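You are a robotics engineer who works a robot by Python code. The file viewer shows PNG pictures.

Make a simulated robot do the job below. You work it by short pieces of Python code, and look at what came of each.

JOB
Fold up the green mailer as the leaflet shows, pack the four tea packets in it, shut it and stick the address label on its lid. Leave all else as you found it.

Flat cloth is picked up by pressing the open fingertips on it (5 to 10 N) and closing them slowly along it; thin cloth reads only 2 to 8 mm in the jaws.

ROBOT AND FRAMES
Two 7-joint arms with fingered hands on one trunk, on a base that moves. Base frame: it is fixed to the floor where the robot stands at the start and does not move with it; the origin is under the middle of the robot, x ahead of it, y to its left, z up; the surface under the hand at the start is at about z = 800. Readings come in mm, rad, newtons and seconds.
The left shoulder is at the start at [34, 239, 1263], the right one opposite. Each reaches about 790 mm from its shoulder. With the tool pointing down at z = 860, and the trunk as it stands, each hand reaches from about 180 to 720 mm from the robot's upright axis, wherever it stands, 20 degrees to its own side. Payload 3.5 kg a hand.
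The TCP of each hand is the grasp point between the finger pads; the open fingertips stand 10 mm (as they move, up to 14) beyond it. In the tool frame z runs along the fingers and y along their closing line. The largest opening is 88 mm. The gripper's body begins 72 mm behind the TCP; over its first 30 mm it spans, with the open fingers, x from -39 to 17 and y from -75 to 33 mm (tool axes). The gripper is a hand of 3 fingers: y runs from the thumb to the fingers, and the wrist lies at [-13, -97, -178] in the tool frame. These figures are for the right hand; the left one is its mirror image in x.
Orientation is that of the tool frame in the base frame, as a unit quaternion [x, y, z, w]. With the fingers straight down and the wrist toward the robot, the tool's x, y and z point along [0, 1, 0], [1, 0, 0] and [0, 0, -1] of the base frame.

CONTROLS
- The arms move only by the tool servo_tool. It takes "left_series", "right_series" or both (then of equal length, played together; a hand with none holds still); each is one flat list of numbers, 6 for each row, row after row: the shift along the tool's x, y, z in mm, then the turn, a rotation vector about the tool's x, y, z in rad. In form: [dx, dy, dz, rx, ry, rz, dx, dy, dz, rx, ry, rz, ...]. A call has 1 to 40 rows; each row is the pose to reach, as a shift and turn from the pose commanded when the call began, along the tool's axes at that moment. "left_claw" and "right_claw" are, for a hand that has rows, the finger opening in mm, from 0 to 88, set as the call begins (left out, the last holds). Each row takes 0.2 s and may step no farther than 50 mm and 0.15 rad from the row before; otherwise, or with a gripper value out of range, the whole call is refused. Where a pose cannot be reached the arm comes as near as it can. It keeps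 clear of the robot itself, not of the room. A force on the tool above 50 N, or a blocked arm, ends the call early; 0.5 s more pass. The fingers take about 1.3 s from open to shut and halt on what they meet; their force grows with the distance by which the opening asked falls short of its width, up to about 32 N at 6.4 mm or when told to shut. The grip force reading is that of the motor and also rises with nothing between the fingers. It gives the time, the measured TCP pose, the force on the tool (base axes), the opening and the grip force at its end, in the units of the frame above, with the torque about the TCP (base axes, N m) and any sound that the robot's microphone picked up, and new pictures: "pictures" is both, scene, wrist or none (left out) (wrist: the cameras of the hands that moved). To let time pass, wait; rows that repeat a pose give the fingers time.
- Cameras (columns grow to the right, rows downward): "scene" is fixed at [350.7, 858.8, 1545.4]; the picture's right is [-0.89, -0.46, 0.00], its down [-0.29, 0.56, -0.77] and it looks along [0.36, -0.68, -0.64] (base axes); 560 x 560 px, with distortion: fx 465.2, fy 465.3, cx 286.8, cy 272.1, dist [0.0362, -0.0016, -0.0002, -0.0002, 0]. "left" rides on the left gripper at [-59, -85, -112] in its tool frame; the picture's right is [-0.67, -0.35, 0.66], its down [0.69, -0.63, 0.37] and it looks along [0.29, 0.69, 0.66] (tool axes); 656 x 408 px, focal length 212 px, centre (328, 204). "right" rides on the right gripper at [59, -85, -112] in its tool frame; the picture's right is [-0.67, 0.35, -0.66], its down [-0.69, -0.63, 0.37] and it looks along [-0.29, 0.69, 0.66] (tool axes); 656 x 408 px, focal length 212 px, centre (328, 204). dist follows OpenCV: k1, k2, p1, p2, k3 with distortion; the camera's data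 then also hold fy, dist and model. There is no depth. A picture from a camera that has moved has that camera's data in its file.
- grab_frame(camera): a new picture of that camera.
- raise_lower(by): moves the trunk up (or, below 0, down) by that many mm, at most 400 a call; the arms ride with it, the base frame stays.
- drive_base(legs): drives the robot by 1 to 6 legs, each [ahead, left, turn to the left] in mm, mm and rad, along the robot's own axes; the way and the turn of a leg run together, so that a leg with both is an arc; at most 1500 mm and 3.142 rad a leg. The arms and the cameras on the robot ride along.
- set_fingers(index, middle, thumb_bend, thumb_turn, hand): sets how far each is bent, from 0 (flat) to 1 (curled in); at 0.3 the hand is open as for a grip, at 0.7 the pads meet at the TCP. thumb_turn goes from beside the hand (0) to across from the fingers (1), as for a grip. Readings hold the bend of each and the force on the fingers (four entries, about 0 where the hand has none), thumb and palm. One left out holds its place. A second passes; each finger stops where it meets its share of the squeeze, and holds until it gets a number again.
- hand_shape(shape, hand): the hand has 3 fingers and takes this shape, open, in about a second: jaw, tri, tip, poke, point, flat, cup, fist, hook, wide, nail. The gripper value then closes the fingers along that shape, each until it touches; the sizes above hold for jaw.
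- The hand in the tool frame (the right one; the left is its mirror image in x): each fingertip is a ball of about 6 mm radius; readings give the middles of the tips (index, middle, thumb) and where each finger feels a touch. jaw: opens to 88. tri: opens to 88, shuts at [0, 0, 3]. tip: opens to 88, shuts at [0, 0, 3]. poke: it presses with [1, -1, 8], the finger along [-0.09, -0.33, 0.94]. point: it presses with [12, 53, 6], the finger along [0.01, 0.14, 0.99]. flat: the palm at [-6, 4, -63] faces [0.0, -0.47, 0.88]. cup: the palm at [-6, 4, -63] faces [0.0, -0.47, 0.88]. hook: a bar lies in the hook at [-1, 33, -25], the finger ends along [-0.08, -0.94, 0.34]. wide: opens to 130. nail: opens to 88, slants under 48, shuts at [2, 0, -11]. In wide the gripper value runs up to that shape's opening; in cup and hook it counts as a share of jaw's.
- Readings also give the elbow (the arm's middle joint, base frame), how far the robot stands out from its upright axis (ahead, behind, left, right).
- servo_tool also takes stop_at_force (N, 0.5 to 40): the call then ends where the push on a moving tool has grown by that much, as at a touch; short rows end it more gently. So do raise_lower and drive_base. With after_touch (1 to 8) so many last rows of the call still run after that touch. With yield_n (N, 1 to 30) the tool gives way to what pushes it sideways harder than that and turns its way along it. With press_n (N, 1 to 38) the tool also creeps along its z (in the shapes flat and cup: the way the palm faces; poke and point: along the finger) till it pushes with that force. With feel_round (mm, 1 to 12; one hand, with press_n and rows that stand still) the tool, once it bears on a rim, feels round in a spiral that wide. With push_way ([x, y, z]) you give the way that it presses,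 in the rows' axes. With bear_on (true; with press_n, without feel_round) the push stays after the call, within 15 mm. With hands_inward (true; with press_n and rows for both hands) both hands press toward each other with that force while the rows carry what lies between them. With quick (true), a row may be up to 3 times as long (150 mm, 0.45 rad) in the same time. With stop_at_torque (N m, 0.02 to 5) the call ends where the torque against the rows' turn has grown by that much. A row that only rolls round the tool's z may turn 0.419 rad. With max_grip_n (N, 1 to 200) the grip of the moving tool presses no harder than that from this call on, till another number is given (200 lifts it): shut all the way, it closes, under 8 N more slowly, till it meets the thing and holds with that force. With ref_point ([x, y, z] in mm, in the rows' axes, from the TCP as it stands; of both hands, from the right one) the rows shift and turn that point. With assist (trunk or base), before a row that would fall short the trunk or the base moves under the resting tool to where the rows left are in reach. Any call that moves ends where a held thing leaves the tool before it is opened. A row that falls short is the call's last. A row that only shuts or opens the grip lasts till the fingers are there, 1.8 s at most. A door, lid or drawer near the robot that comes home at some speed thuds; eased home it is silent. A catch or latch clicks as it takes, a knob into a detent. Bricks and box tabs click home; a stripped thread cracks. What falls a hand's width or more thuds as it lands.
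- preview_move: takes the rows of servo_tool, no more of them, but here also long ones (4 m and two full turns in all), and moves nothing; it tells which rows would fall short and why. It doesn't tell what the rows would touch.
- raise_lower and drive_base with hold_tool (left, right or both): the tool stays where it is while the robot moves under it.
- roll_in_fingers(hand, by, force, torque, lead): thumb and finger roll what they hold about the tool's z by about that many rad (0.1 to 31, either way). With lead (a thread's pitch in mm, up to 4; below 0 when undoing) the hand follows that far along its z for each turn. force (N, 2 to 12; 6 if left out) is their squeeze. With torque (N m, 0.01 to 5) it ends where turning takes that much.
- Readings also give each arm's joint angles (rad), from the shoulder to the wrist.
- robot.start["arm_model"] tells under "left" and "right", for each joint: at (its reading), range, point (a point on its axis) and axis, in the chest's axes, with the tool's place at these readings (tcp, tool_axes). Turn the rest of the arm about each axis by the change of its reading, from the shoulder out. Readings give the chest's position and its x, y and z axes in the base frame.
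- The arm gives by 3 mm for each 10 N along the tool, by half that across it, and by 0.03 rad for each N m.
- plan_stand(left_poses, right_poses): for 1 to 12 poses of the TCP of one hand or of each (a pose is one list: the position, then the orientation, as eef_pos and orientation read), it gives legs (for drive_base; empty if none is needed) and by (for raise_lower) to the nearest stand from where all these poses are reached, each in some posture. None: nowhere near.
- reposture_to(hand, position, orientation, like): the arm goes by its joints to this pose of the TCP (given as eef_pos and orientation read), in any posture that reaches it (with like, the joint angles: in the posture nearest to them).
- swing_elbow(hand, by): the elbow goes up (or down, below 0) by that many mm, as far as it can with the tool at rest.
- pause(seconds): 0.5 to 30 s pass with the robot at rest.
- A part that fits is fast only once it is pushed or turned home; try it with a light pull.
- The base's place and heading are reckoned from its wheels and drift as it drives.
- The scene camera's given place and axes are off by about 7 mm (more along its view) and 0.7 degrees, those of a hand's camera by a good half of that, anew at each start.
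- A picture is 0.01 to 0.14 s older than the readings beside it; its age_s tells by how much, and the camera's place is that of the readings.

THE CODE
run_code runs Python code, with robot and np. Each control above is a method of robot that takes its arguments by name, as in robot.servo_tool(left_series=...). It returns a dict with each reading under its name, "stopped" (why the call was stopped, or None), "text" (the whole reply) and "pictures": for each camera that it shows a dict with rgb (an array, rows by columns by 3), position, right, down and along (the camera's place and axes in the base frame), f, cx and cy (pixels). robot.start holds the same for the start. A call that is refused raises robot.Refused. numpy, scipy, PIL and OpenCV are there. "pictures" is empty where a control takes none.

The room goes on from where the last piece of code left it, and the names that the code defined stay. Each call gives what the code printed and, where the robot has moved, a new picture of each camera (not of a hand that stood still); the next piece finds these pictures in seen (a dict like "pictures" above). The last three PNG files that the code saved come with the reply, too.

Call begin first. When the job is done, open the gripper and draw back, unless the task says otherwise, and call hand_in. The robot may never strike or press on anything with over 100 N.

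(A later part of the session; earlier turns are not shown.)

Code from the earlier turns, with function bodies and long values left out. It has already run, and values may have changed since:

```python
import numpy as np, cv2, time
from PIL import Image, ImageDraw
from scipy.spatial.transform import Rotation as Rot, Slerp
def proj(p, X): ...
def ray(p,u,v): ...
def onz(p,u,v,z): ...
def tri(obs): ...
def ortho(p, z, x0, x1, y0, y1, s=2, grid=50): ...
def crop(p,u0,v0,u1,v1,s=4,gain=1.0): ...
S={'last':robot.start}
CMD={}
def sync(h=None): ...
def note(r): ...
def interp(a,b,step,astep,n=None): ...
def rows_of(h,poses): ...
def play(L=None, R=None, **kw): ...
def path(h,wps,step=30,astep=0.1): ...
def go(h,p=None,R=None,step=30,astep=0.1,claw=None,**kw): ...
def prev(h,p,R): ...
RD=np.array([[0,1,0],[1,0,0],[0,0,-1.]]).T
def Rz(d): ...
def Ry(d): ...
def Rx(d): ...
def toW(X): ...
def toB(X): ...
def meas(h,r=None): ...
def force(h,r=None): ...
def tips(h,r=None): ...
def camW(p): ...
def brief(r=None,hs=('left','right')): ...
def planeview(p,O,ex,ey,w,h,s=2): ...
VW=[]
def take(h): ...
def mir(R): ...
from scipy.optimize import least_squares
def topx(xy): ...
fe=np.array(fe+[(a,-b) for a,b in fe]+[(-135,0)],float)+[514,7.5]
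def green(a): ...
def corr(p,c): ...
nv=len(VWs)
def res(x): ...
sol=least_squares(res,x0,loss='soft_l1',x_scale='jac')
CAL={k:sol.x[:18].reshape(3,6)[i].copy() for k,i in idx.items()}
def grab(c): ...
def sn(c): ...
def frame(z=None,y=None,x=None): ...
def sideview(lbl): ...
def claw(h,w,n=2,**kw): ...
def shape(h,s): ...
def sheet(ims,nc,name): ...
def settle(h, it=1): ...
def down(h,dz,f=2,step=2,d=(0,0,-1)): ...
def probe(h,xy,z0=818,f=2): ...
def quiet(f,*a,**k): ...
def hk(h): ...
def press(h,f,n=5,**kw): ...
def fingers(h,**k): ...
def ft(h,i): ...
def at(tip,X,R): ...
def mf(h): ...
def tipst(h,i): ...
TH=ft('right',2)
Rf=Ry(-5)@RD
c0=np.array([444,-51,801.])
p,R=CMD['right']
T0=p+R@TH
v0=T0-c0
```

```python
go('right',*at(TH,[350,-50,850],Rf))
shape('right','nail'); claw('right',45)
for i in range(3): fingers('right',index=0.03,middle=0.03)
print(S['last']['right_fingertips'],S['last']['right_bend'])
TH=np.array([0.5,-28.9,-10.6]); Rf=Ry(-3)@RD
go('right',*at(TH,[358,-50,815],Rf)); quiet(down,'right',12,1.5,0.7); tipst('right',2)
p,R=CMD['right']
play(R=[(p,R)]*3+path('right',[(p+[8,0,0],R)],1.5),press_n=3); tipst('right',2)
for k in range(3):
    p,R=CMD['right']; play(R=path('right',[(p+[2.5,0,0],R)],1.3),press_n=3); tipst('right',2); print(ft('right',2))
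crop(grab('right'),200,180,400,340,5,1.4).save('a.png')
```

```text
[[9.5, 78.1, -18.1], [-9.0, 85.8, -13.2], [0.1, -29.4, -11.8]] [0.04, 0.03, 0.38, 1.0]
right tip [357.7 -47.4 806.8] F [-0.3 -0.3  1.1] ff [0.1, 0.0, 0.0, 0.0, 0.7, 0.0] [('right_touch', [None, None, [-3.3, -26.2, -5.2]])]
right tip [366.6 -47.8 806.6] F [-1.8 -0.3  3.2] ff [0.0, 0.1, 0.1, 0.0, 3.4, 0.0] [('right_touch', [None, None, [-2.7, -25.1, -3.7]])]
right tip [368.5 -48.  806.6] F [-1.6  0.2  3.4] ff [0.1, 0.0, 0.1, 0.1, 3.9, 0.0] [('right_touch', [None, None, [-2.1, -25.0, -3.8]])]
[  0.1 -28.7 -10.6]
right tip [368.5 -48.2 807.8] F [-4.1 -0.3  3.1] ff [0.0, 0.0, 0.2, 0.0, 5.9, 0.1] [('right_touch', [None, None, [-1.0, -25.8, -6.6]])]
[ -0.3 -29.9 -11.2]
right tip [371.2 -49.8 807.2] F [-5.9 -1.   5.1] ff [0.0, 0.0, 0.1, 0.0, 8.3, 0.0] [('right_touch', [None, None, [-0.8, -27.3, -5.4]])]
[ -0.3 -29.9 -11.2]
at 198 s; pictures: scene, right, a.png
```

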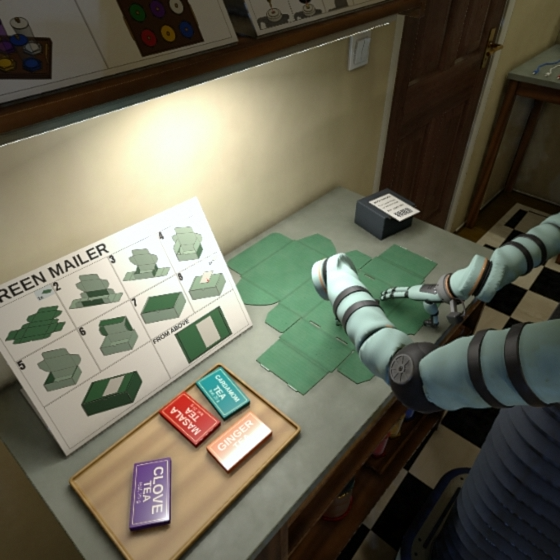

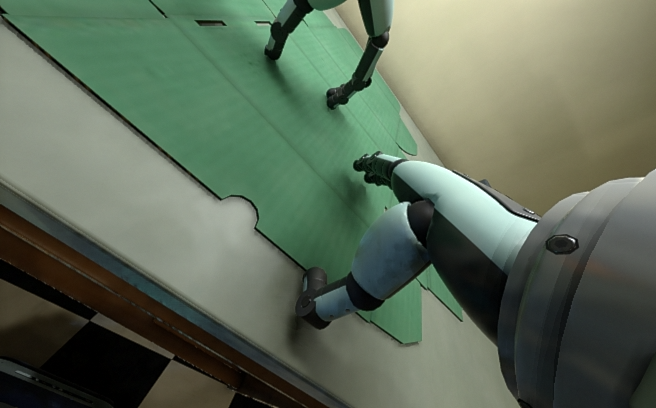

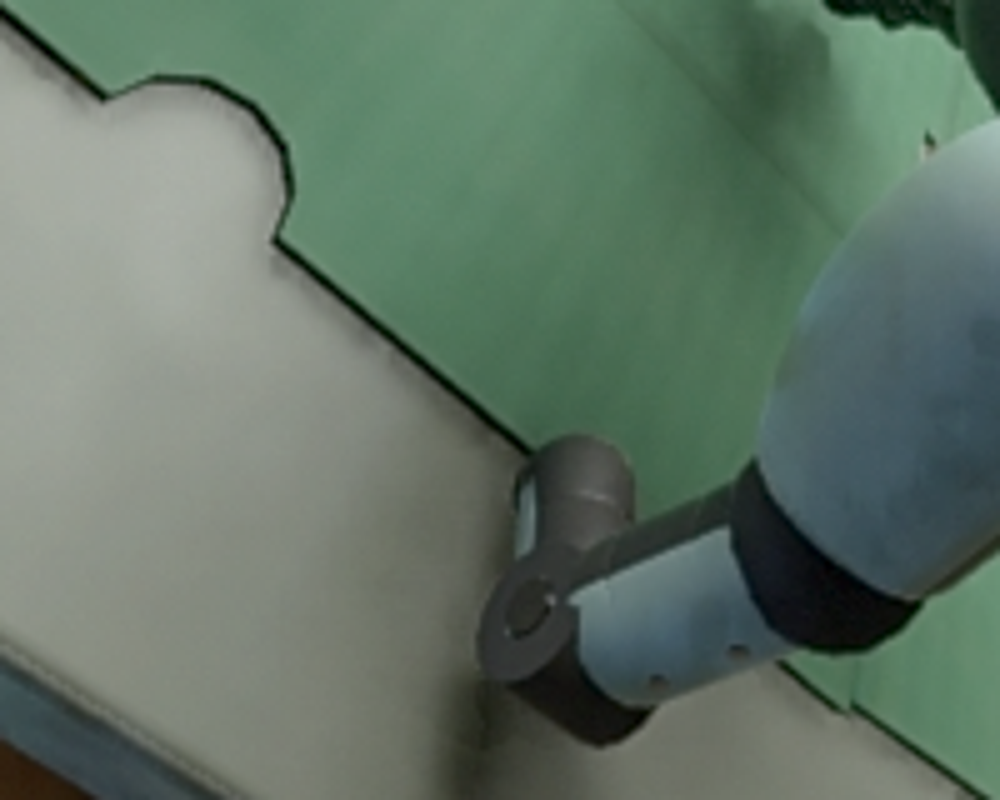

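```python
p,R=CMD['right']; T0=p+R@TH; print(T0)
Q=[at(TH,T0+[2.5,0,0.5],Ry(-7)@R),at(TH,T0+[3,0,2.5],Ry(-14)@R),at(TH,T0+[3,0,6],Ry(-20)@R),at(TH,T0+[3.5,0,11],Ry(-20)@R),at(TH,T0+[5,0,17],Ry(-20)@R)]
play(R=Q); tipst('right',2)
crop(grab('right'),150,130,450,350,4,1.4).save('a.png')
```

```text
[372.2 -48.9 806.5]
right tip [379.2 -47.8 822.3] F [-0.7  0.   0.1] ff [0.1, 0.0, 0.0, 0.0, 0.0, 0.1] []
at 200 s; pictures: scene, right, a.png
```

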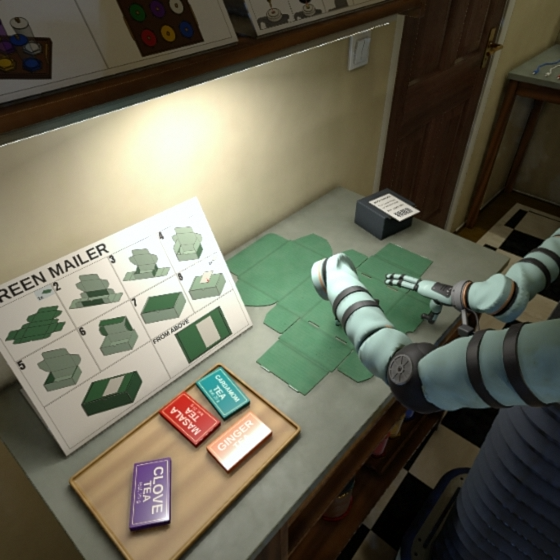

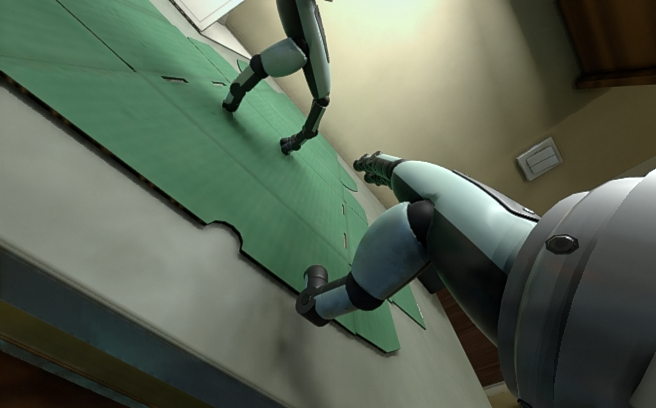

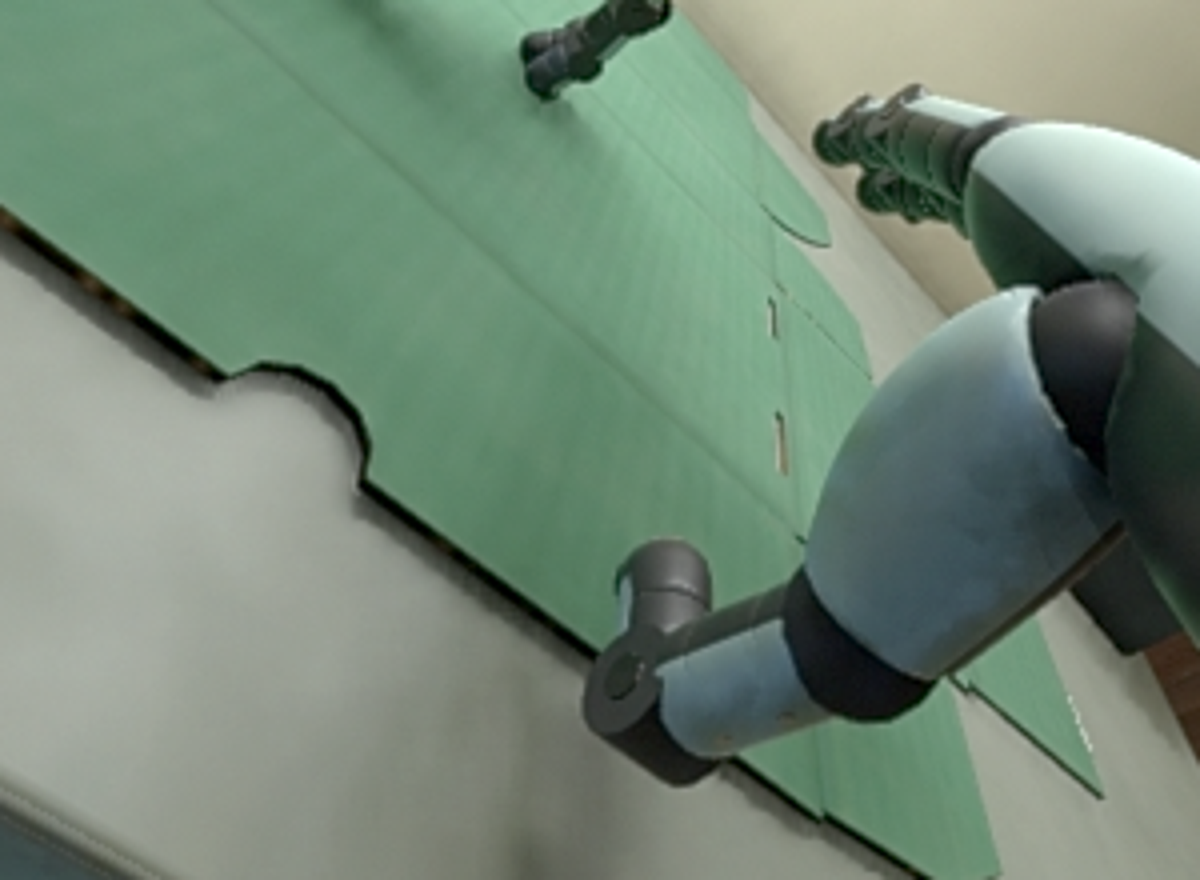

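```python
go('right',[400,-150,900],RD)
D=sol.x[19+2*len(fe):].reshape(nv,6)
acc=[]
for i,p in enumerate(VW):
    q=corr(corr(p,CAL[p['hand']]),D[i])
    o=np.array(ortho(q,802.2,320,880,-275,285,s=3,grid=0)).astype(np.float32)
    ref=np.median(o[(green(o)>0.9)],0)
    o=o*(np.array([90,140,100])/ref).mean()
    # mask the hand
    m=np.ones((408,656),np.uint8)*255; cv2.fillPoly(m,[np.array([[0,170],[130,190],[250,155],[335,185],[330,225],[340,270],[390,305],[385,335],[330,325],[240,275],[190,340],[170,408],[0,408]])],0)
    if p['hand']=='right': m=m[:,::-1]
    mm=np.array(ortho(dict(q,rgb=np.dstack([m]*3)),802.2,320,880,-275,285,s=3,grid=0))[...,0]>250
    o[~mm]=np.nan; acc.append(o)
import warnings; warnings.simplefilter('ignore')
A=np.nan_to_num(np.nanmedian(np.array(acc),0)); A=np.clip((A-40)*1.7,0,255).astype(np.uint8)
im=Image.fromarray(A); d=ImageDraw.Draw(im)
for x in range(320,881,10):
    v=(880-x)*3; d.line([0,v,8,v],fill=(255,255,0)); d.line([830,v,842,v],fill=(255,255,0))
    if x%20==0: d.text((845,v-5),str(x),fill=(255,255,0))
for y in range(-270,281,10):
    u=(285-y)*3; d.line([u,1090,u,1102],fill=(255,255,0))
    if y%20==0: d.text((u-8,1105),str(y),fill=(255,255,0))
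im.save('a.png')
G=A[...,1].astype(float)
def prof(axis,a0,a1,b0,b1):
    # dark-line minima along x (axis 0) or y (axis 1)
    if axis==0: s_=G[int((880-a1)*3):int((880-a0)*3),int((285-b1)*3):int((285-b0)*3)].mean(1); c=a1-np.arange(len(s_))/3
    else: s_=G[int((880-b1)*3):int((880-b0)*3),int((285-a1)*3):int((285-a0)*3)].mean(0); c=a1-np.arange(len(s_))/3
    from scipy.signal import find_peaks
    k,_=find_peaks(-s_,prominence=4); return np.round(c[k],1)
print('x creases',prof(0,380,860,-60,70))
print('y floor',prof(1,-270,280,497,530)); print('y front',prof(1,-170,180,390,435)); print('y back',prof(1,-170,180,595,630)); print('y lid',prof(1,-170,180,700,760))
```

```text
x creases [854.7 790.7 656.3 583.3 445. ]
y floor [ 269.   251.7  236.3  229.   222.   213.3  199.   192.3  180.   172.3  165.   149.   141.7  133.7  120.   108.7  101.3   93.7   86.3   78.7   71.3   63.7
   47.3   40.3   32.3   17.3    9.7    2.3  -20.   -29.3  -37.   -44.3  -51.7  -82.  -106.3 -135.  -179.7 -186.3 -215.7 -224.  -256.7]
y front [ 174.3  167.   159.3  144.3  136.7  129.3  116.3   96.7   81.7   74.7   58.    35.    19.3  -34.   -56.7  -72.   -87.3 -103.3 -168. ]
y back [ 168.3  161.   153.7  145.3  129.3  116.   102.    94.3   87.3   79.    71.7   63.7   55.7   33.    25.7   17.   -14.   -28.   -36.   -82.3  -90.3 -103.3
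 -127.7 -134.7 -142.  -157.7 -166.7]
y lid [ 171.   164.3  157.3  142.   134.3  126.7  119.3  107.7   95.3   80.    72.    64.7   57.3   42.7   27.    18.7   11.7    3.3   -4.   -19.3  -26.7  -34.7
  -42.3  -49.3  -95.3 -133.7 -157.3]
at 201 s; pictures: scene, right, a.png
```

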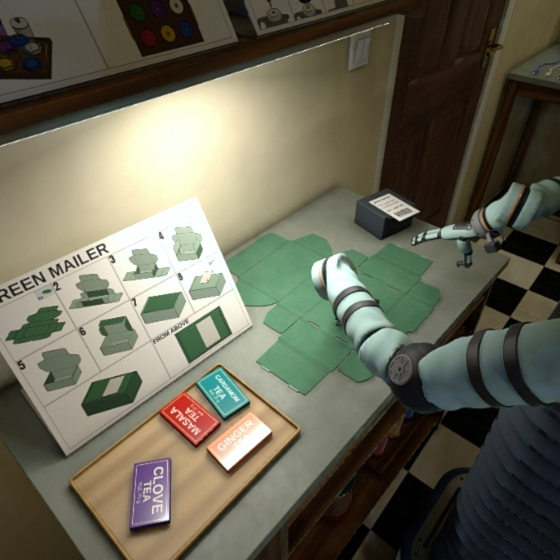

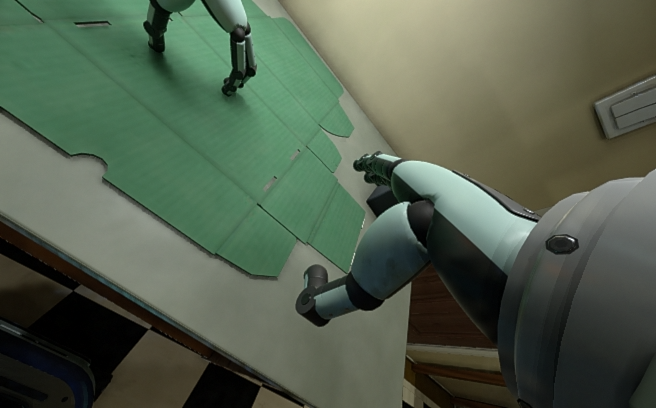

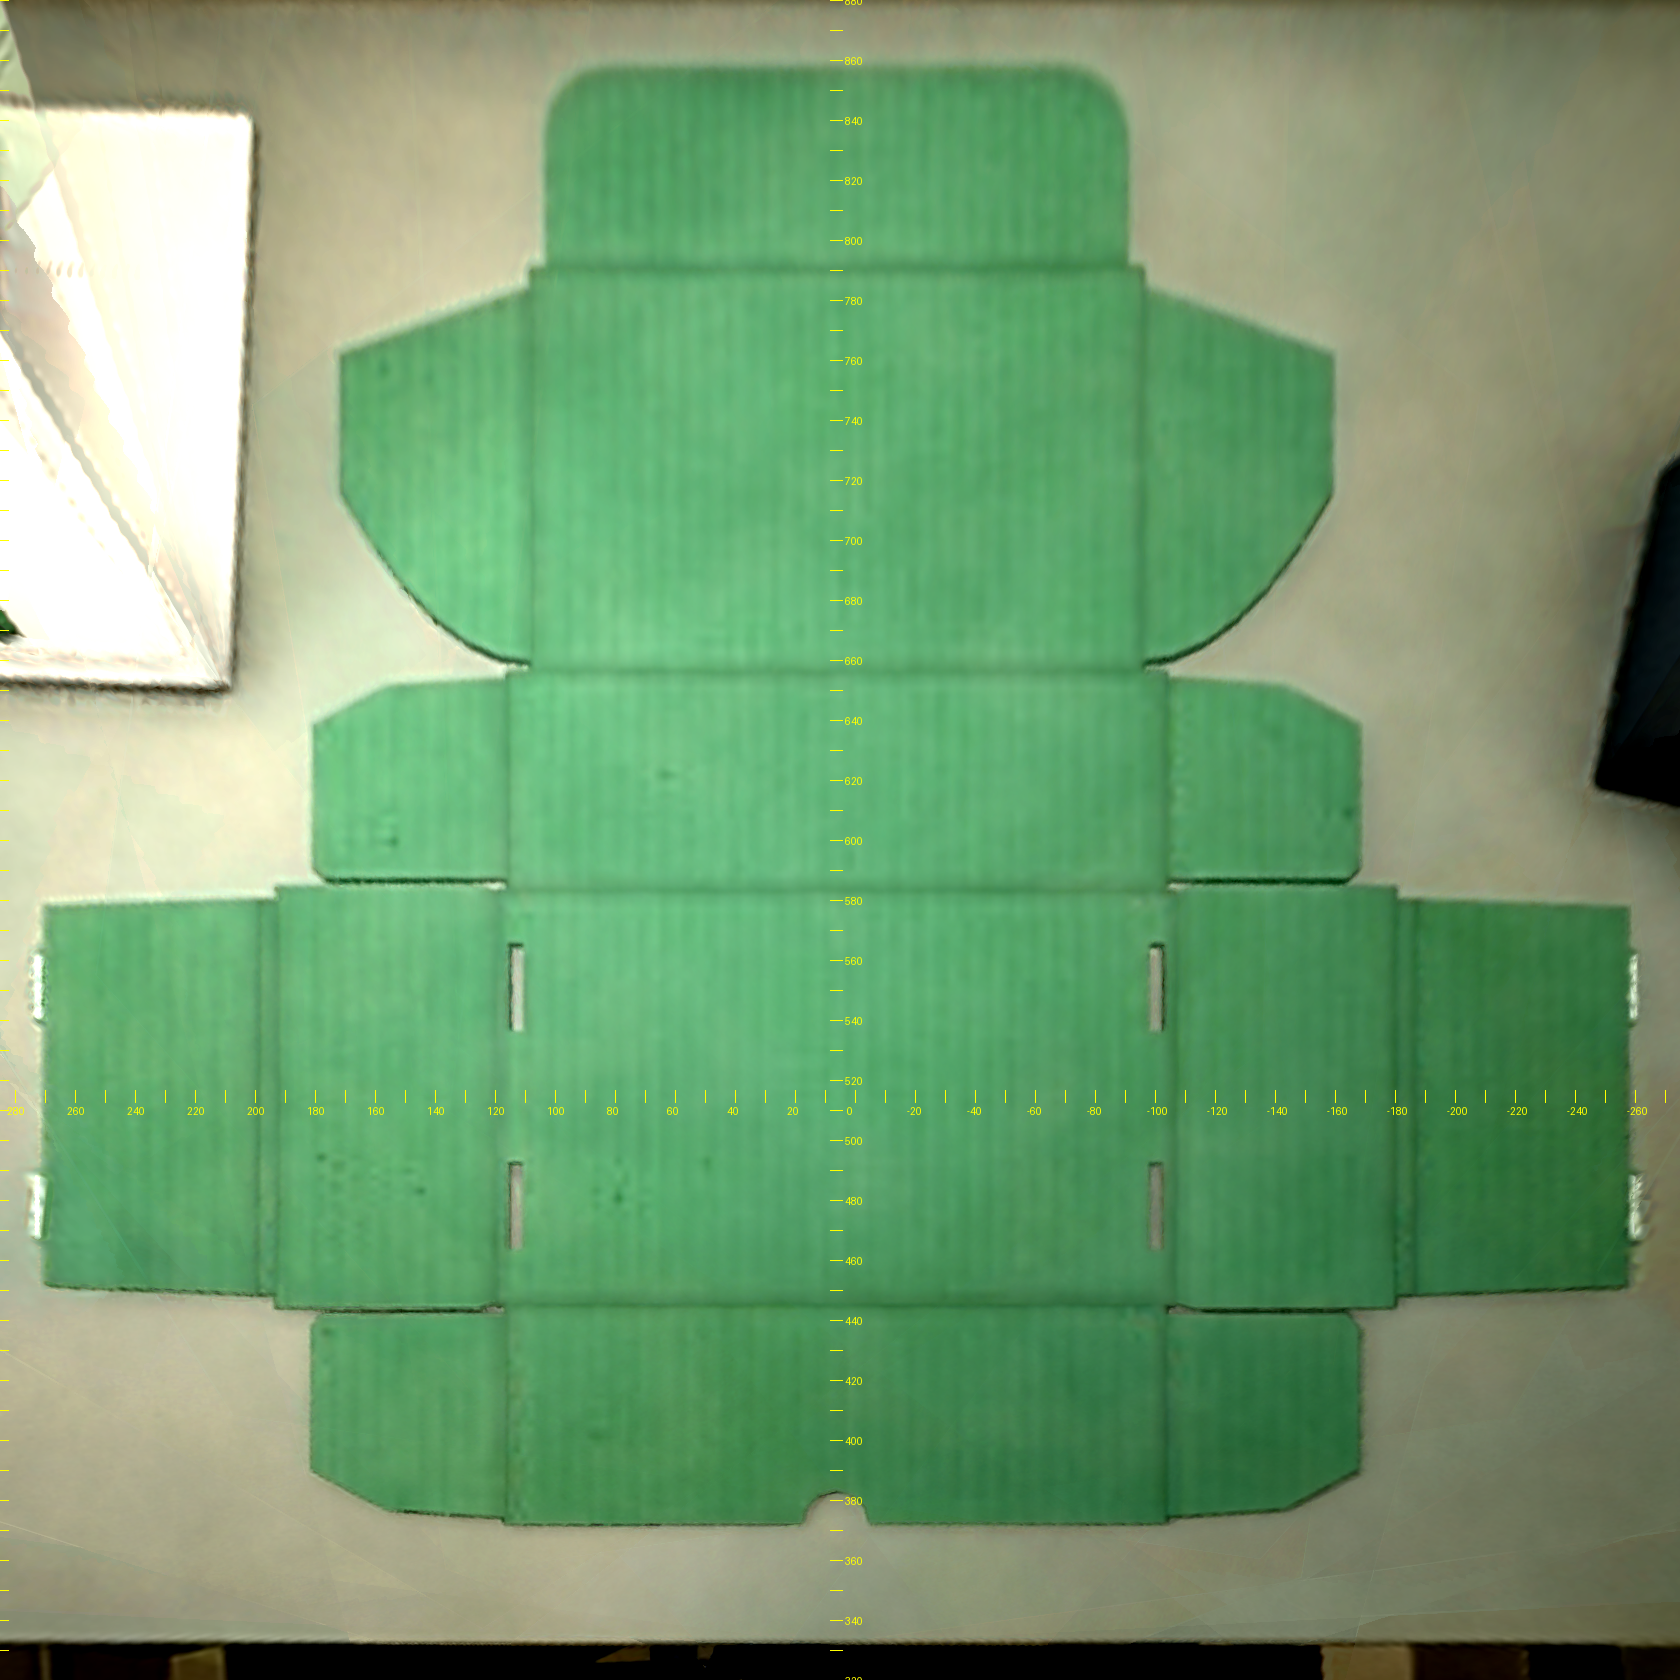

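```python
lib4 = r'''
from scipy.optimize import least_squares
from scipy.ndimage import map_coordinates, gaussian_filter
from matplotlib.path import Path as MPath
'''.replace("from matplotlib.path import Path as MPath\n","")+r'''
def _m(poly): return [(a,-b) for a,b in poly]
def _sym(h): return h+_m(h)[::-1]
_earF=[(-71.7,109.7),(-140.2,109.7),(-137.7,150.5),(-124.7,175),(-75.5,175),(-71.7,171)]
_earB=[(-a,b) for a,b in _earF]
_side=[(-70.3,113.2),(70.3,113.2),(70.3,186.3),(-70.3,186.3)]
_sp=[(-66.3,186.3),(66.3,186.3),(66.3,192.8),(-66.3,192.8)]
_in=[(-66.3,192.8),(66.3,192.8),(63.3,263.7),(-63.3,263.7)]
_dust=[(145,101.5),(147,113),(152,124),(161,136),(178,151),(202,165.5),(248,165.5),(270,101.5)]
# name: parent, hinge point, axis, polygon
PAN={'floor':(None,None,None,[(-69.2,-113.2),(69.2,-113.2),(69.2,113.2),(-69.2,113.2)]),
'F':('floor',(-69.2,0),(0,1,0),_sym([(-69.2,109.7),(-142.2,109.7),(-142.2,11),(-136,9),(-131.5,3)])),
'B':('floor',(69.2,0),(0,-1,0),_sym([(69.2,109.7),(142.2,109.7)])),
'eFL':('F',(0,109.7),(1,0,0),_earF),'eFR':('F',(0,-109.7),(-1,0,0),_m(_earF)),
'eBL':('B',(0,109.7),(1,0,0),_earB),'eBR':('B',(0,-109.7),(-1,0,0),_m(_earB)),
'SL':('floor',(0,113.2),(1,0,0),_side),'SR':('floor',(0,-113.2),(-1,0,0),_m(_side)),
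'pL':('SL',(0,186.3),(1,0,0),_sp),'pR':('SR',(0,-186.3),(-1,0,0),_m(_sp)),
'IL':('pL',(0,192.8),(1,0,0),_in),'IR':('pR',(0,-192.8),(-1,0,0),_m(_in)),
'lid':('B',(142.2,0),(0,-1,0),_sym([(142.2,101.5),(276.3,101.5)])),
'dL':('lid',(0,101.5),(1,0,0),_dust),'dR':('lid',(0,-101.5),(-1,0,0),_m(_dust)),
'T':('lid',(276.3,0),(0,-1,0),_sym([(276.3,97),(322,97),(332,94.5),(340,87),(343,76)]))}
BX=dict(x=514.2,y=6.5,z=801.2,yaw=0,pitch=0,roll=0,**{k:0. for k in PAN if k!='floor'})
def xf(b):
    T={'floor':(Rz(b['yaw'])@Ry(b['pitch'])@Rx(b['roll']),np.array([b['x'],b['y'],b['z']]))}
    for k,(par,h,ax,_) in PAN.items():
        if par is None: continue
        Rp,tp=T[par]; a=b[k]
        if k in('pL','pR'): a=b['I'+k[1]]/2
        if k in('IL','IR'): a=b[k]/2
        Rk=Rot.from_rotvec(np.radians(a)*np.array(ax,float)).as_matrix(); h3=np.array([*h,0.])
        T[k]=(Rp@Rk,tp+Rp@(h3-Rk@h3))
    return T
def bp(k,u,v,w=0,b=None,**ch):
    b=dict(b or BX,**ch); R,t=xf(b)[k]; return t+R@np.array([u,v,w],float)
def polys(b):
    T=xf(b); return {k:T[k][1]+np.c_[np.array(PAN[k][3]),np.zeros(len(PAN[k][3]))]@T[k][0].T for k in PAN}
def _samples(st=6):
    out=[]
    for k in PAN:
        if k in('pL','pR'): continue
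        P=np.array(PAN[k][3],float)
        for a,c in zip(P,np.roll(P,-1,0)):
            L=np.linalg.norm(c-a); n=max(1,int(L/st))
            for i in range(n): out.append((k,*(a+(c-a)*(i+.5)/n),*((c-a)/L)))
    return np.array([o[0] for o in out]),np.array([o[1:] for o in out])
SK,SP=_samples()
SI={k:np.where(SK==k)[0] for k in PAN}
def spts(b):
    T=xf(b); X=np.zeros((len(SK),3)); D=np.zeros((len(SK),3))
    for k,i in SI.items():
        R,t=T[k]; X[i]=t+SP[i,:2]@R[:,:2].T; D[i]=SP[i,2:]@R[:,:2].T
    return X,D
def inpoly(P,q):
    P=np.array(P,float); c=np.zeros(len(q),bool)
    for a,b in zip(P,np.roll(P,-1,0)):
        if a[1]!=b[1]: c^=((a[1]>q[:,1])!=(b[1]>q[:,1]))&(q[:,0]<(b[0]-a[0])*(q[:,1]-a[1])/(b[1]-a[1])+a[0])
    return c
def visible(p,b,X):
    T=xf(b); v=np.ones(len(X),bool)
    for k in PAN:
        R,t=T[k]; o=(p['position']-t)@R; Y=(X-t)@R
        s=o[2]/(o[2]-Y[:,2]+1e-9); q=o+(Y-o)*s[:,None]
        v&=~((s>0)&(s<1)&(np.abs(Y[:,2])>1.5)&inpoly(PAN[k][3],q[:,:2]))
    return v
def overlay(p,b=None,box=None,s=2,gain=1.3,pts=None):
    b=b or BX; X,D=spts(b); v=visible(p,b,X); H,W=p['rgb'].shape[:2]
    box=box or (0,0,W,H); im=crop(p,*box,s,gain); d=ImageDraw.Draw(im)
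    uv=(proj(p,X)-box[:2]+.5)*s
    for (u,w),k in zip(uv,v):
        if np.isfinite(u) and k: d.ellipse([u-1,w-1,u+1,w+1],fill=(255,40,40))
    if pts is not None:
        for u,w in (proj(p,np.array(pts))-box[:2]+.5)*s:
            if np.isfinite(u): d.ellipse([u-3,w-3,u+3,w+3],outline=(255,255,0))
    return im
def fit(ps,keys,b=None,rng=(10,6,4,3,2),verbose=True,only=None):
    b=dict(b or BX); pre=[]
    for p in ps:
        a=p['rgb'].astype(np.float32); L=np.stack([gaussian_filter(np.log(a[...,c]+12),0.7) for c in range(3)],-1)
        g=gaussian_filter((a[...,1]-a[...,0])/(a[...,1]+a[...,0]+8),0.7); gb=gaussian_filter((a[...,1]-a[...,2])/(a[...,1]+a[...,2]+8),0.7)
        pre.append((L,((g>0.11)&(gb>0.075)).astype(np.float32)))
    for r in rng:
        X,D=spts(b); M=[]
        for p,(L,g) in zip(ps,pre):
            H,W=g.shape; uv=proj(p,X); t=proj(p,X+D)-uv; t/=np.linalg.norm(t,axis=1,keepdims=True)+1e-9; nn=np.c_[-t[:,1],t[:,0]]
            ok=visible(p,b,X)&np.isfinite(uv[:,0])&(uv[:,0]>r+2)&(uv[:,0]<W-r-3)&(uv[:,1]>r+2)&(uv[:,1]<H-r-3)
            if only: ok&=np.isin(SK,only)
            i=np.where(ok)[0]
            if len(i)==0: M.append((i,None,None,None)); continue
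            o=np.arange(-r-1,r+1.01,0.5); q=uv[i,None]+nn[i,None]*o[None,:,None]
            val=np.stack([np.mean([map_coordinates(L[...,c],[(q+k*t[i,None])[...,1],(q+k*t[i,None])[...,0]],order=1) for k in(-1.5,0,1.5)],0) for c in range(3)],-1)
            gr=np.linalg.norm(val[:,4:]-val[:,:-4],axis=-1); oo=o[2:-2]
            sc=np.minimum(gr,0.5+0.1*gr)*np.exp(-0.5*(oo/(r*1.0))**2); k=sc.argmax(1); st=gr[np.arange(len(i)),k]
            e=uv[i]+nn[i]*oo[k][:,None]
            gs=np.maximum(*[map_coordinates(g,[(e+z*nn[i])[:,1],(e+z*nn[i])[:,0]],order=1) for z in(-2.5,2.5)])
            m=(st>0.09)&(gs>0.5); M.append((i[m],e[m],nn[i][m],np.minimum(st[m]/0.25,1)))
        x0=np.array([b[k] for k in keys],float)
        def res(x):
            X,_=spts(dict(b,**dict(zip(keys,x))))
            return np.concatenate([np.nan_to_num(((proj(p,X[i])-e)*nn).sum(1))*w for p,(i,e,nn,w) in zip(ps,M) if len(i)]+[(x-x0)*0.15])
        so=least_squares(res,x0,loss='cauchy',f_scale=max(0.7,r/4),diff_step=None,x_scale=1.0)
        b.update(zip(keys,so.x))
    if verbose:
        cnt={k:int(sum((SK[m[0]]==k).sum() for m in M)) for k in keys if k in PAN}
        print('fit',{k:round(float(b[k]),1) for k in keys},'n',sum(len(m[0]) for m in M),cnt,'med %.2f'%np.median(np.abs(so.fun)))
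    return b
def show(ps=None,b=None):
    ps=ps or [grab(c) for c in('scene','left','right')]
    for p,nm in zip(ps,'abc'):
        if p['rgb'].shape[0]==560: overlay(p,b,SBOX,4).save(nm+'.png')
        else: overlay(p,b,None,2).save(nm+'.png')
SBOX=(220,170,500,430)
def G3(): return [grab(c) for c in('scene','left','right')]
'''
open('lib4.py','w').write(lib4); exec(lib4)
ps=G3(); BX=fit(ps,['x','y','yaw']); show(ps)
```

```text
fit {'x': 520.4, 'y': 7.9, 'yaw': 2.3} n 1683 {} med 0.40
at 201 s; pictures: a.png, b.png, c.png
```

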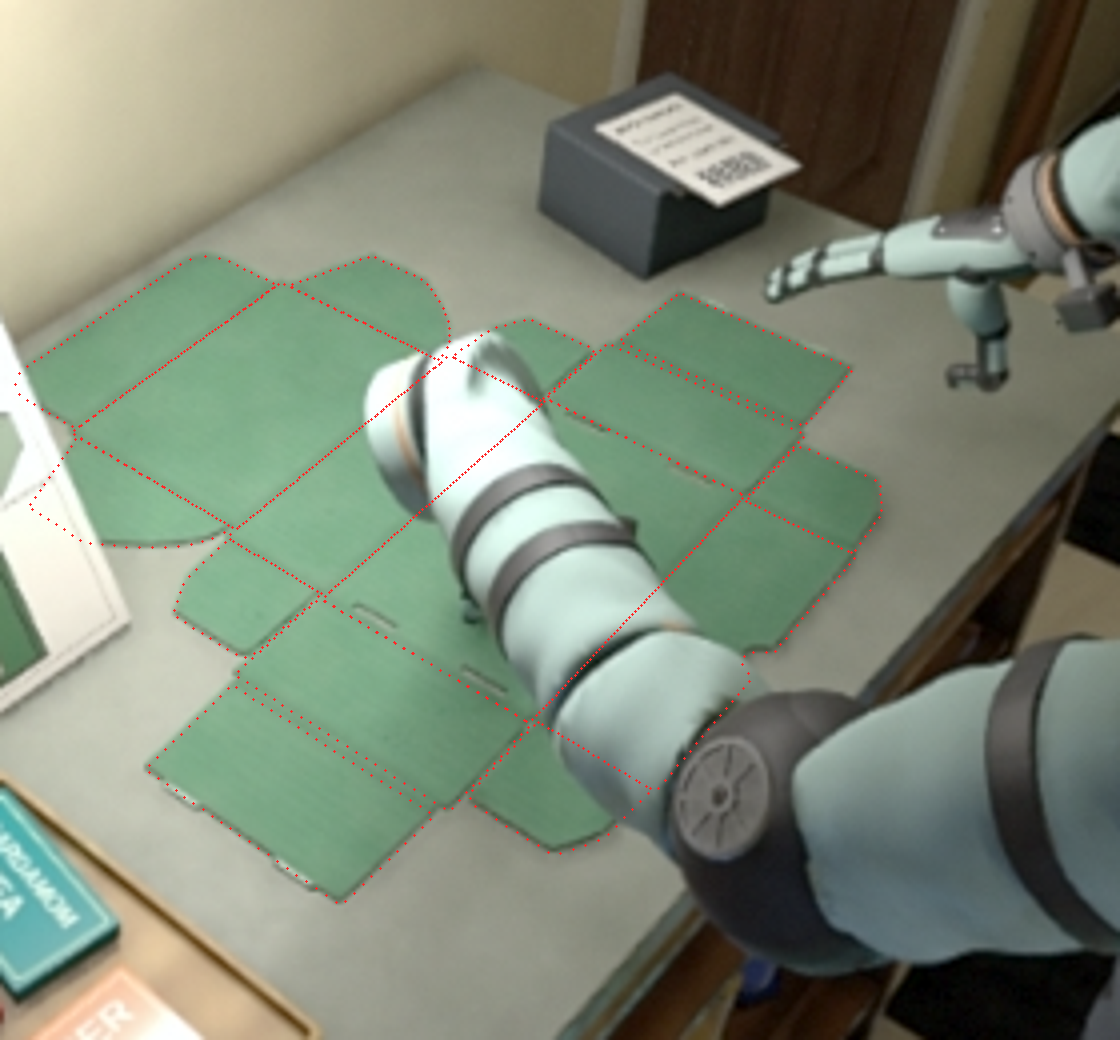

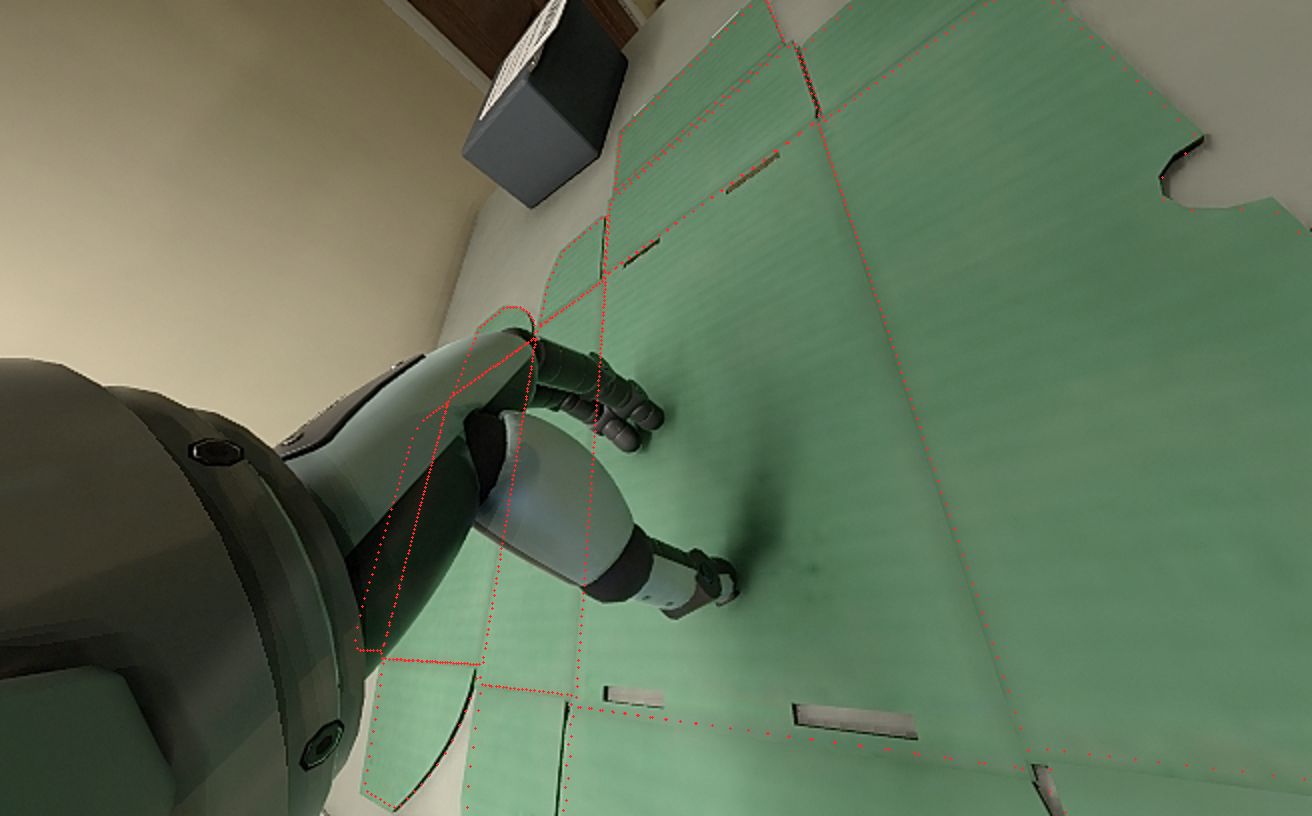

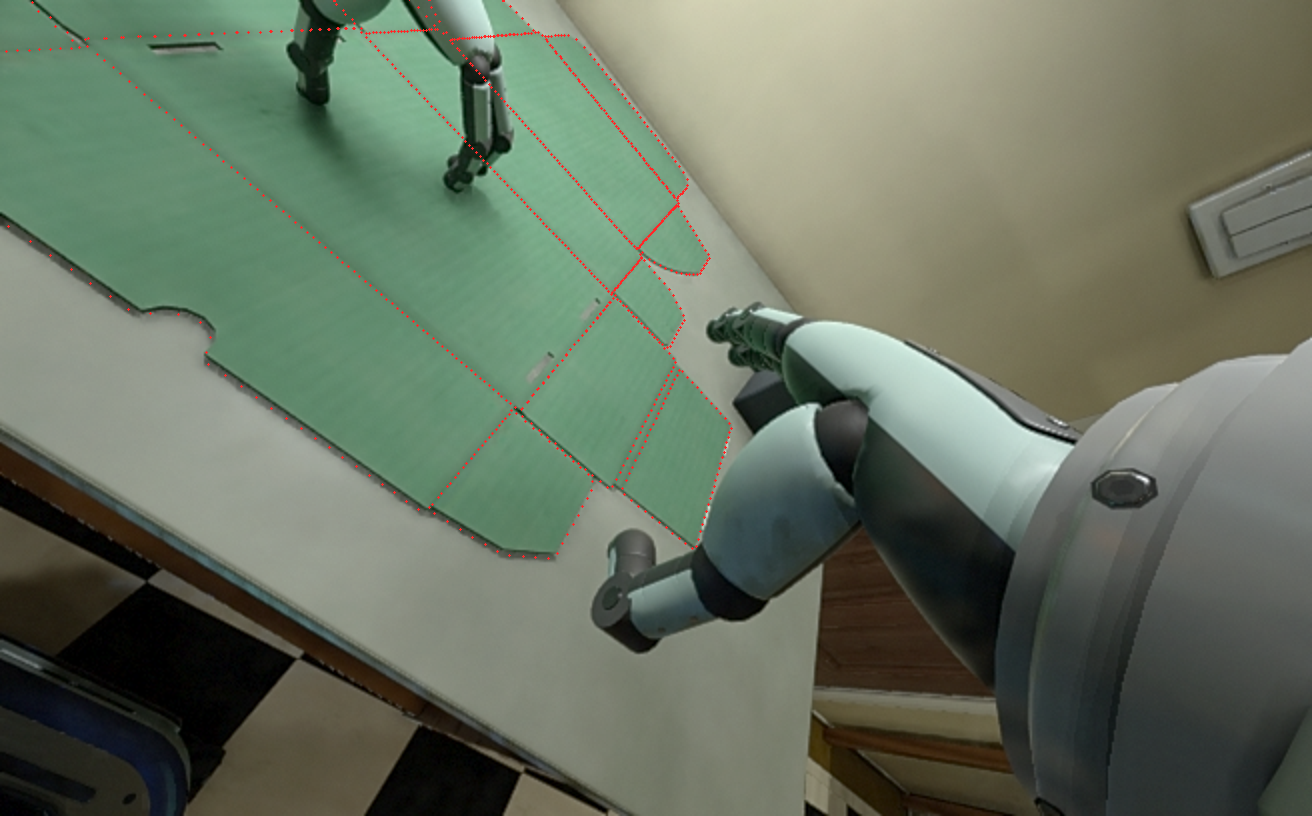

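```python
sync('left'); p,R=CMD['left']
play(L=[(p,R)]*4,press_n=6); brief(hs=['left'])
p,R=CMD['left']
play(L=path('left',[(p+[-35,0,0],Rz(-2)@R)],4),press_n=6,bear_on=True); brief(hs=['left'])
ps=G3(); BX=fit(ps,['x','y','yaw'],dict(BX,x=BX['x']-35,yaw=0.5),rng=(14,10,6,4,3,2)); overlay(ps[0],BX,SBOX,3).save('a.png')
```

```text
t 202.2 stop=None
  left p=[529.6  49.1 811.9] F=[ 0.6 -1.   6. ] w=60.1 g=0.3 ff=[1.  1.5 0.  0.  2.7 0.1]
t 204.4 stop=None
  left p=[496.3  49.7 811.5] F=[2.8 0.4 8.5] w=59.6 g=0.3 ff=[1.  1.6 0.  0.  5.1 0. ]
fit {'x': 520.2, 'y': 7.6, 'yaw': 2.3} n 1707 {} med 0.36
at 204 s; pictures: scene, left, a.png
```

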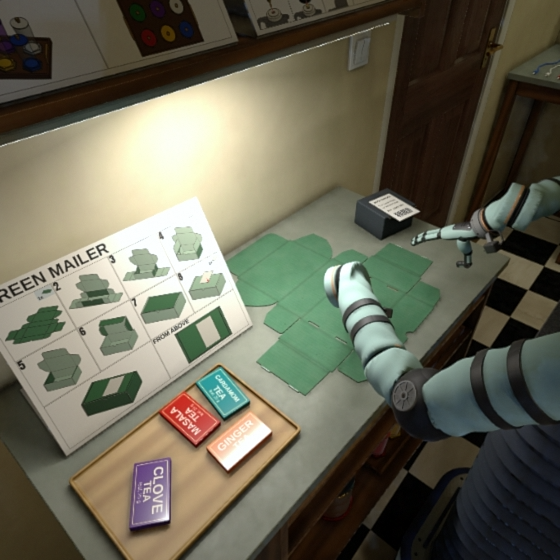

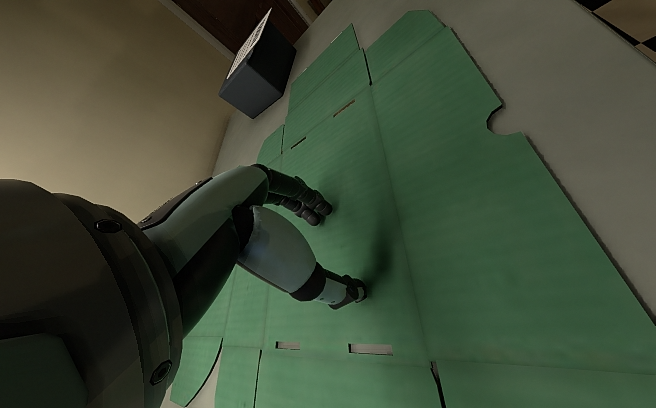

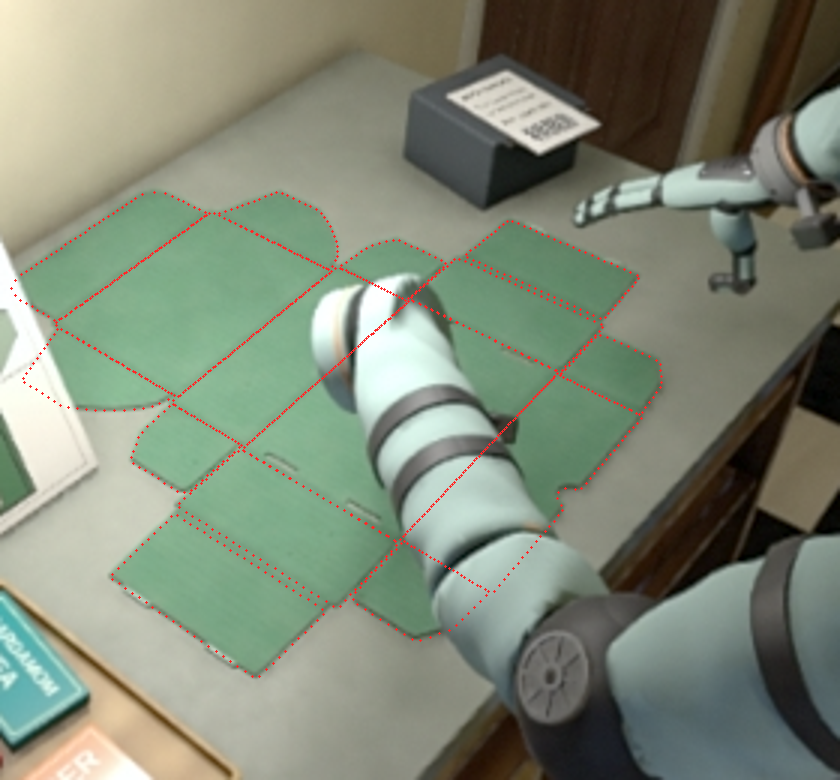

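```python
sync('left'); p,R=CMD['left']
go('left',p+[0,0,25],R); shape('left','wide'); claw('left',120); print(S['last']['left_fingertips'])
go('left',[560,10,825],Rz(-60)@RD); quiet(down,'left',30,2,1.5); 
press('left',5,4); brief(hs=['left']); print(S['last'].get('left_touch'),S['last']['left_fingertips'])
p,R=CMD['left']
play(L=path('left',[(p+[-35,0,0],Rz(-2)@R)],4),press_n=5,bear_on=True); brief(hs=['left'])
ps=G3(); BX=fit(ps,['x','y','yaw'],dict(BX,x=BX['x']-30,yaw=0.5),rng=(14,10,6,4,3,2)); overlay(ps[0],BX,SBOX,3).save('a.png')
```

```text
[[-4.1, 62.3, -5.5], [9.3, 64.1, -6.4], [-0.7, -61.8, -5.9]]
  !! left off by 6.1 mm 0.008 rad
t 213.8 stop=None
  left p=[557.9  10.4 799.4] F=[-0.   0.4  4.7] w=120.9 g=0.0 ff=[0.  4.2 0.1 0.1 0.6 0. ]
[None, [9.5, 70.4, -2.1], [-0.4, -67.3, -3.1]] [[-5.2, 64.2, -7.8], [8.4, 67.0, -7.2], [-0.3, -67.3, -8.7]]
t 216.1 stop=None
  left p=[524.1   9.4 801.2] F=[0.4 1.5 6.4] w=120.6 g=13.7 ff=[0.  5.  0.1 0.1 1.4 0. ]
fit {'x': 519.0, 'y': 8.0, 'yaw': 2.3} n 1607 {} med 0.44
at 216 s; pictures: scene, left, a.png
```

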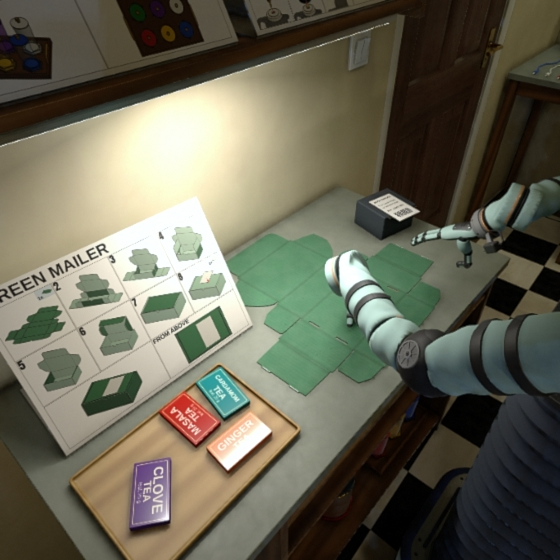

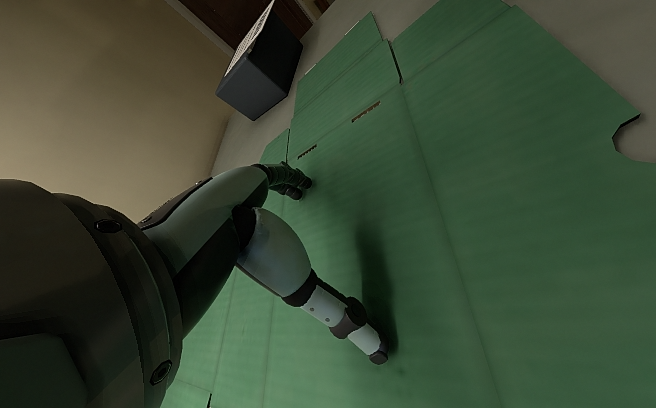

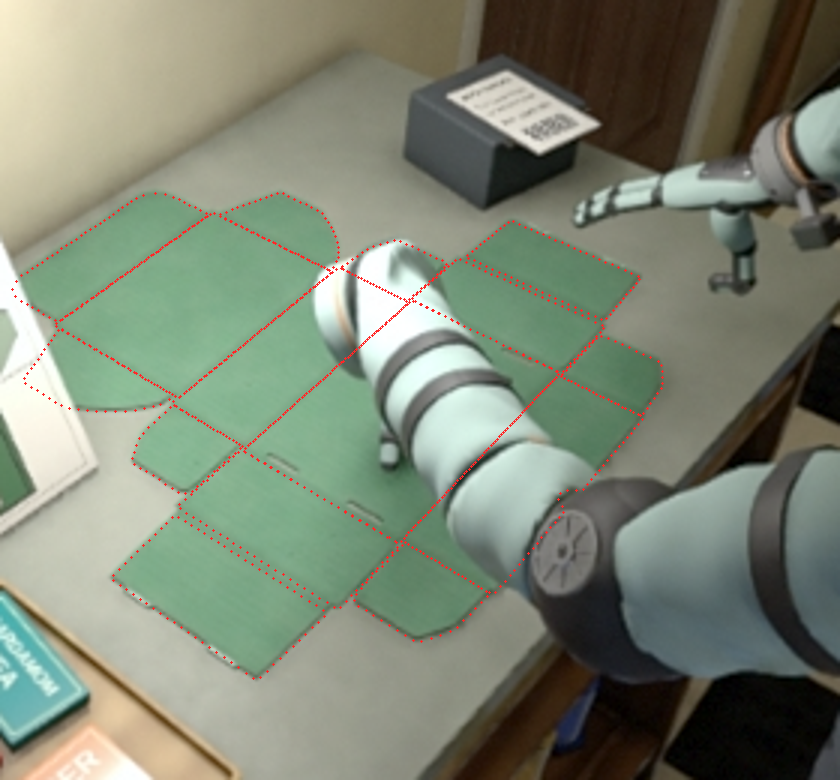

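```python
sync('left'); p,R=CMD['left']
go('left',p+[0,0,50],R); shape('left','poke'); shape('right','poke')
PK={'right':np.array([1.5,0.5,3.0]),'left':np.array([-1.5,0.5,3.0])}
def both(L,R,step=30,astep=0.1,**kw):
    n=max(len(interp(CMD['left'],L,step,astep)),len(interp(CMD['right'],R,step,astep)))
    return play(L=interp(CMD['left'],L,step,astep,n),R=interp(CMD['right'],R,step,astep,n),**kw)
both(at(PK['left'],[560,225,870],RD),at(PK['right'],[560,-200,890],RD))
settle('left'); settle('right')
both(at(PK['left'],[590,225,818],RD),at(PK['right'],[606,-200,818],RD))
print(ft('left',0),ft('right',0))
quiet(down,'left',16,1.5,0.8); quiet(down,'right',16,1.5,0.8); tipst('left',0); tipst('right',0)
```

```text
stopped: stopped in row 2 (left hand): the held thing left the tool; the commanded pose is now the measured one
[-2.1  0.2  3.4] [2.4 0.1 1.4]
left tip [590.8 224.6 806.8] F [-0.2  0.   0.1] ff [0.2, 0.0, 0.0, 0.0, 0.1, 0.0] []
right tip [ 606.7 -197.3  807.4] F [-0.5  0.4  0.2] ff [0.0, 0.1, 0.0, 0.0, 0.0, 0.0] []
at 235 s; pictures: scene, right, left
```

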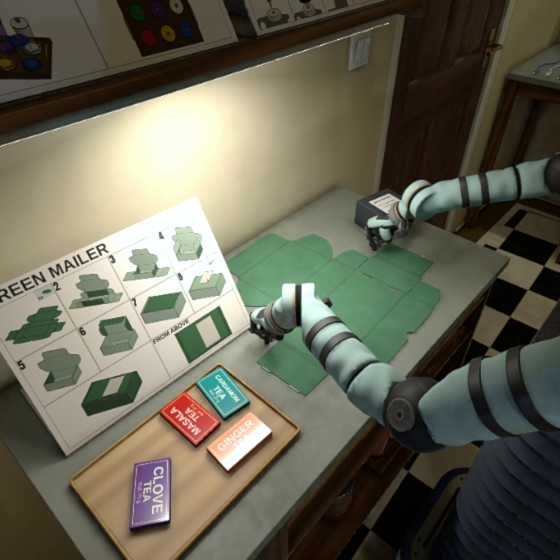

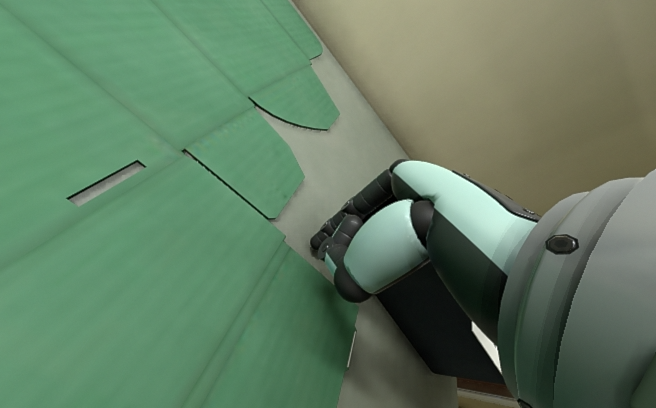

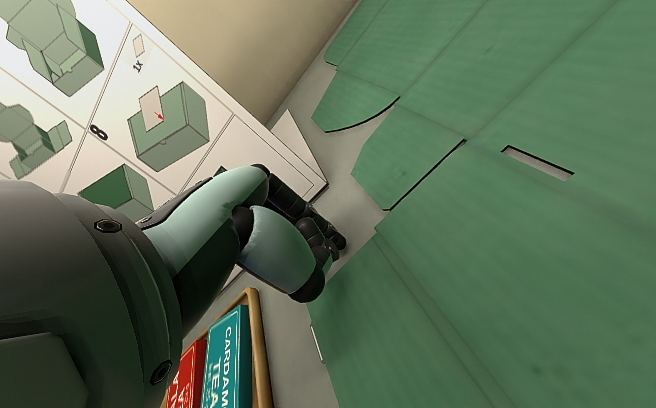

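```python
_play=play
class Halt(Exception): pass
def play(L=None,R=None,**kw):
    r=_play(L,R,**kw)
    if r['stopped'] and 'stop_at_force' not in kw and 'stop_at_torque' not in kw: brief(); raise Halt(r['stopped'])
    return r
pl,Rl=CMD['left']; pr,Rr=CMD['right']
both((np.array([550,pl[1],pl[2]]),Rl),(np.array([555,pr[1],pr[2]]),Rr),step=4,press_n=2,push_way=[0,0,1]); brief()
ps=G3(); BX=fit(ps,['x','y','yaw'],dict(BX,x=483,yaw=0.5),rng=(14,10,6,4,3,2)); overlay(ps[0],BX,SBOX,3).save('a.png')
```

```text
t 237.9 stop=None
  left p=[549.5 226.2 808.5] F=[ 0.8 -0.1  0.6] w=0.0 g=0.0 ff=[1.2 0.1 0.1 0.  0.  0.1]
  right p=[ 555.4 -199.3  808. ] F=[ 0.2 -0.8  1.1] w=0.0 g=0.0 ff=[1.2 0.  0.  0.  0.  0.1]
fit {'x': 484.6, 'y': 9.2, 'yaw': 0.8} n 939 {} med 0.47
at 238 s; pictures: scene, right, left, a.png
```

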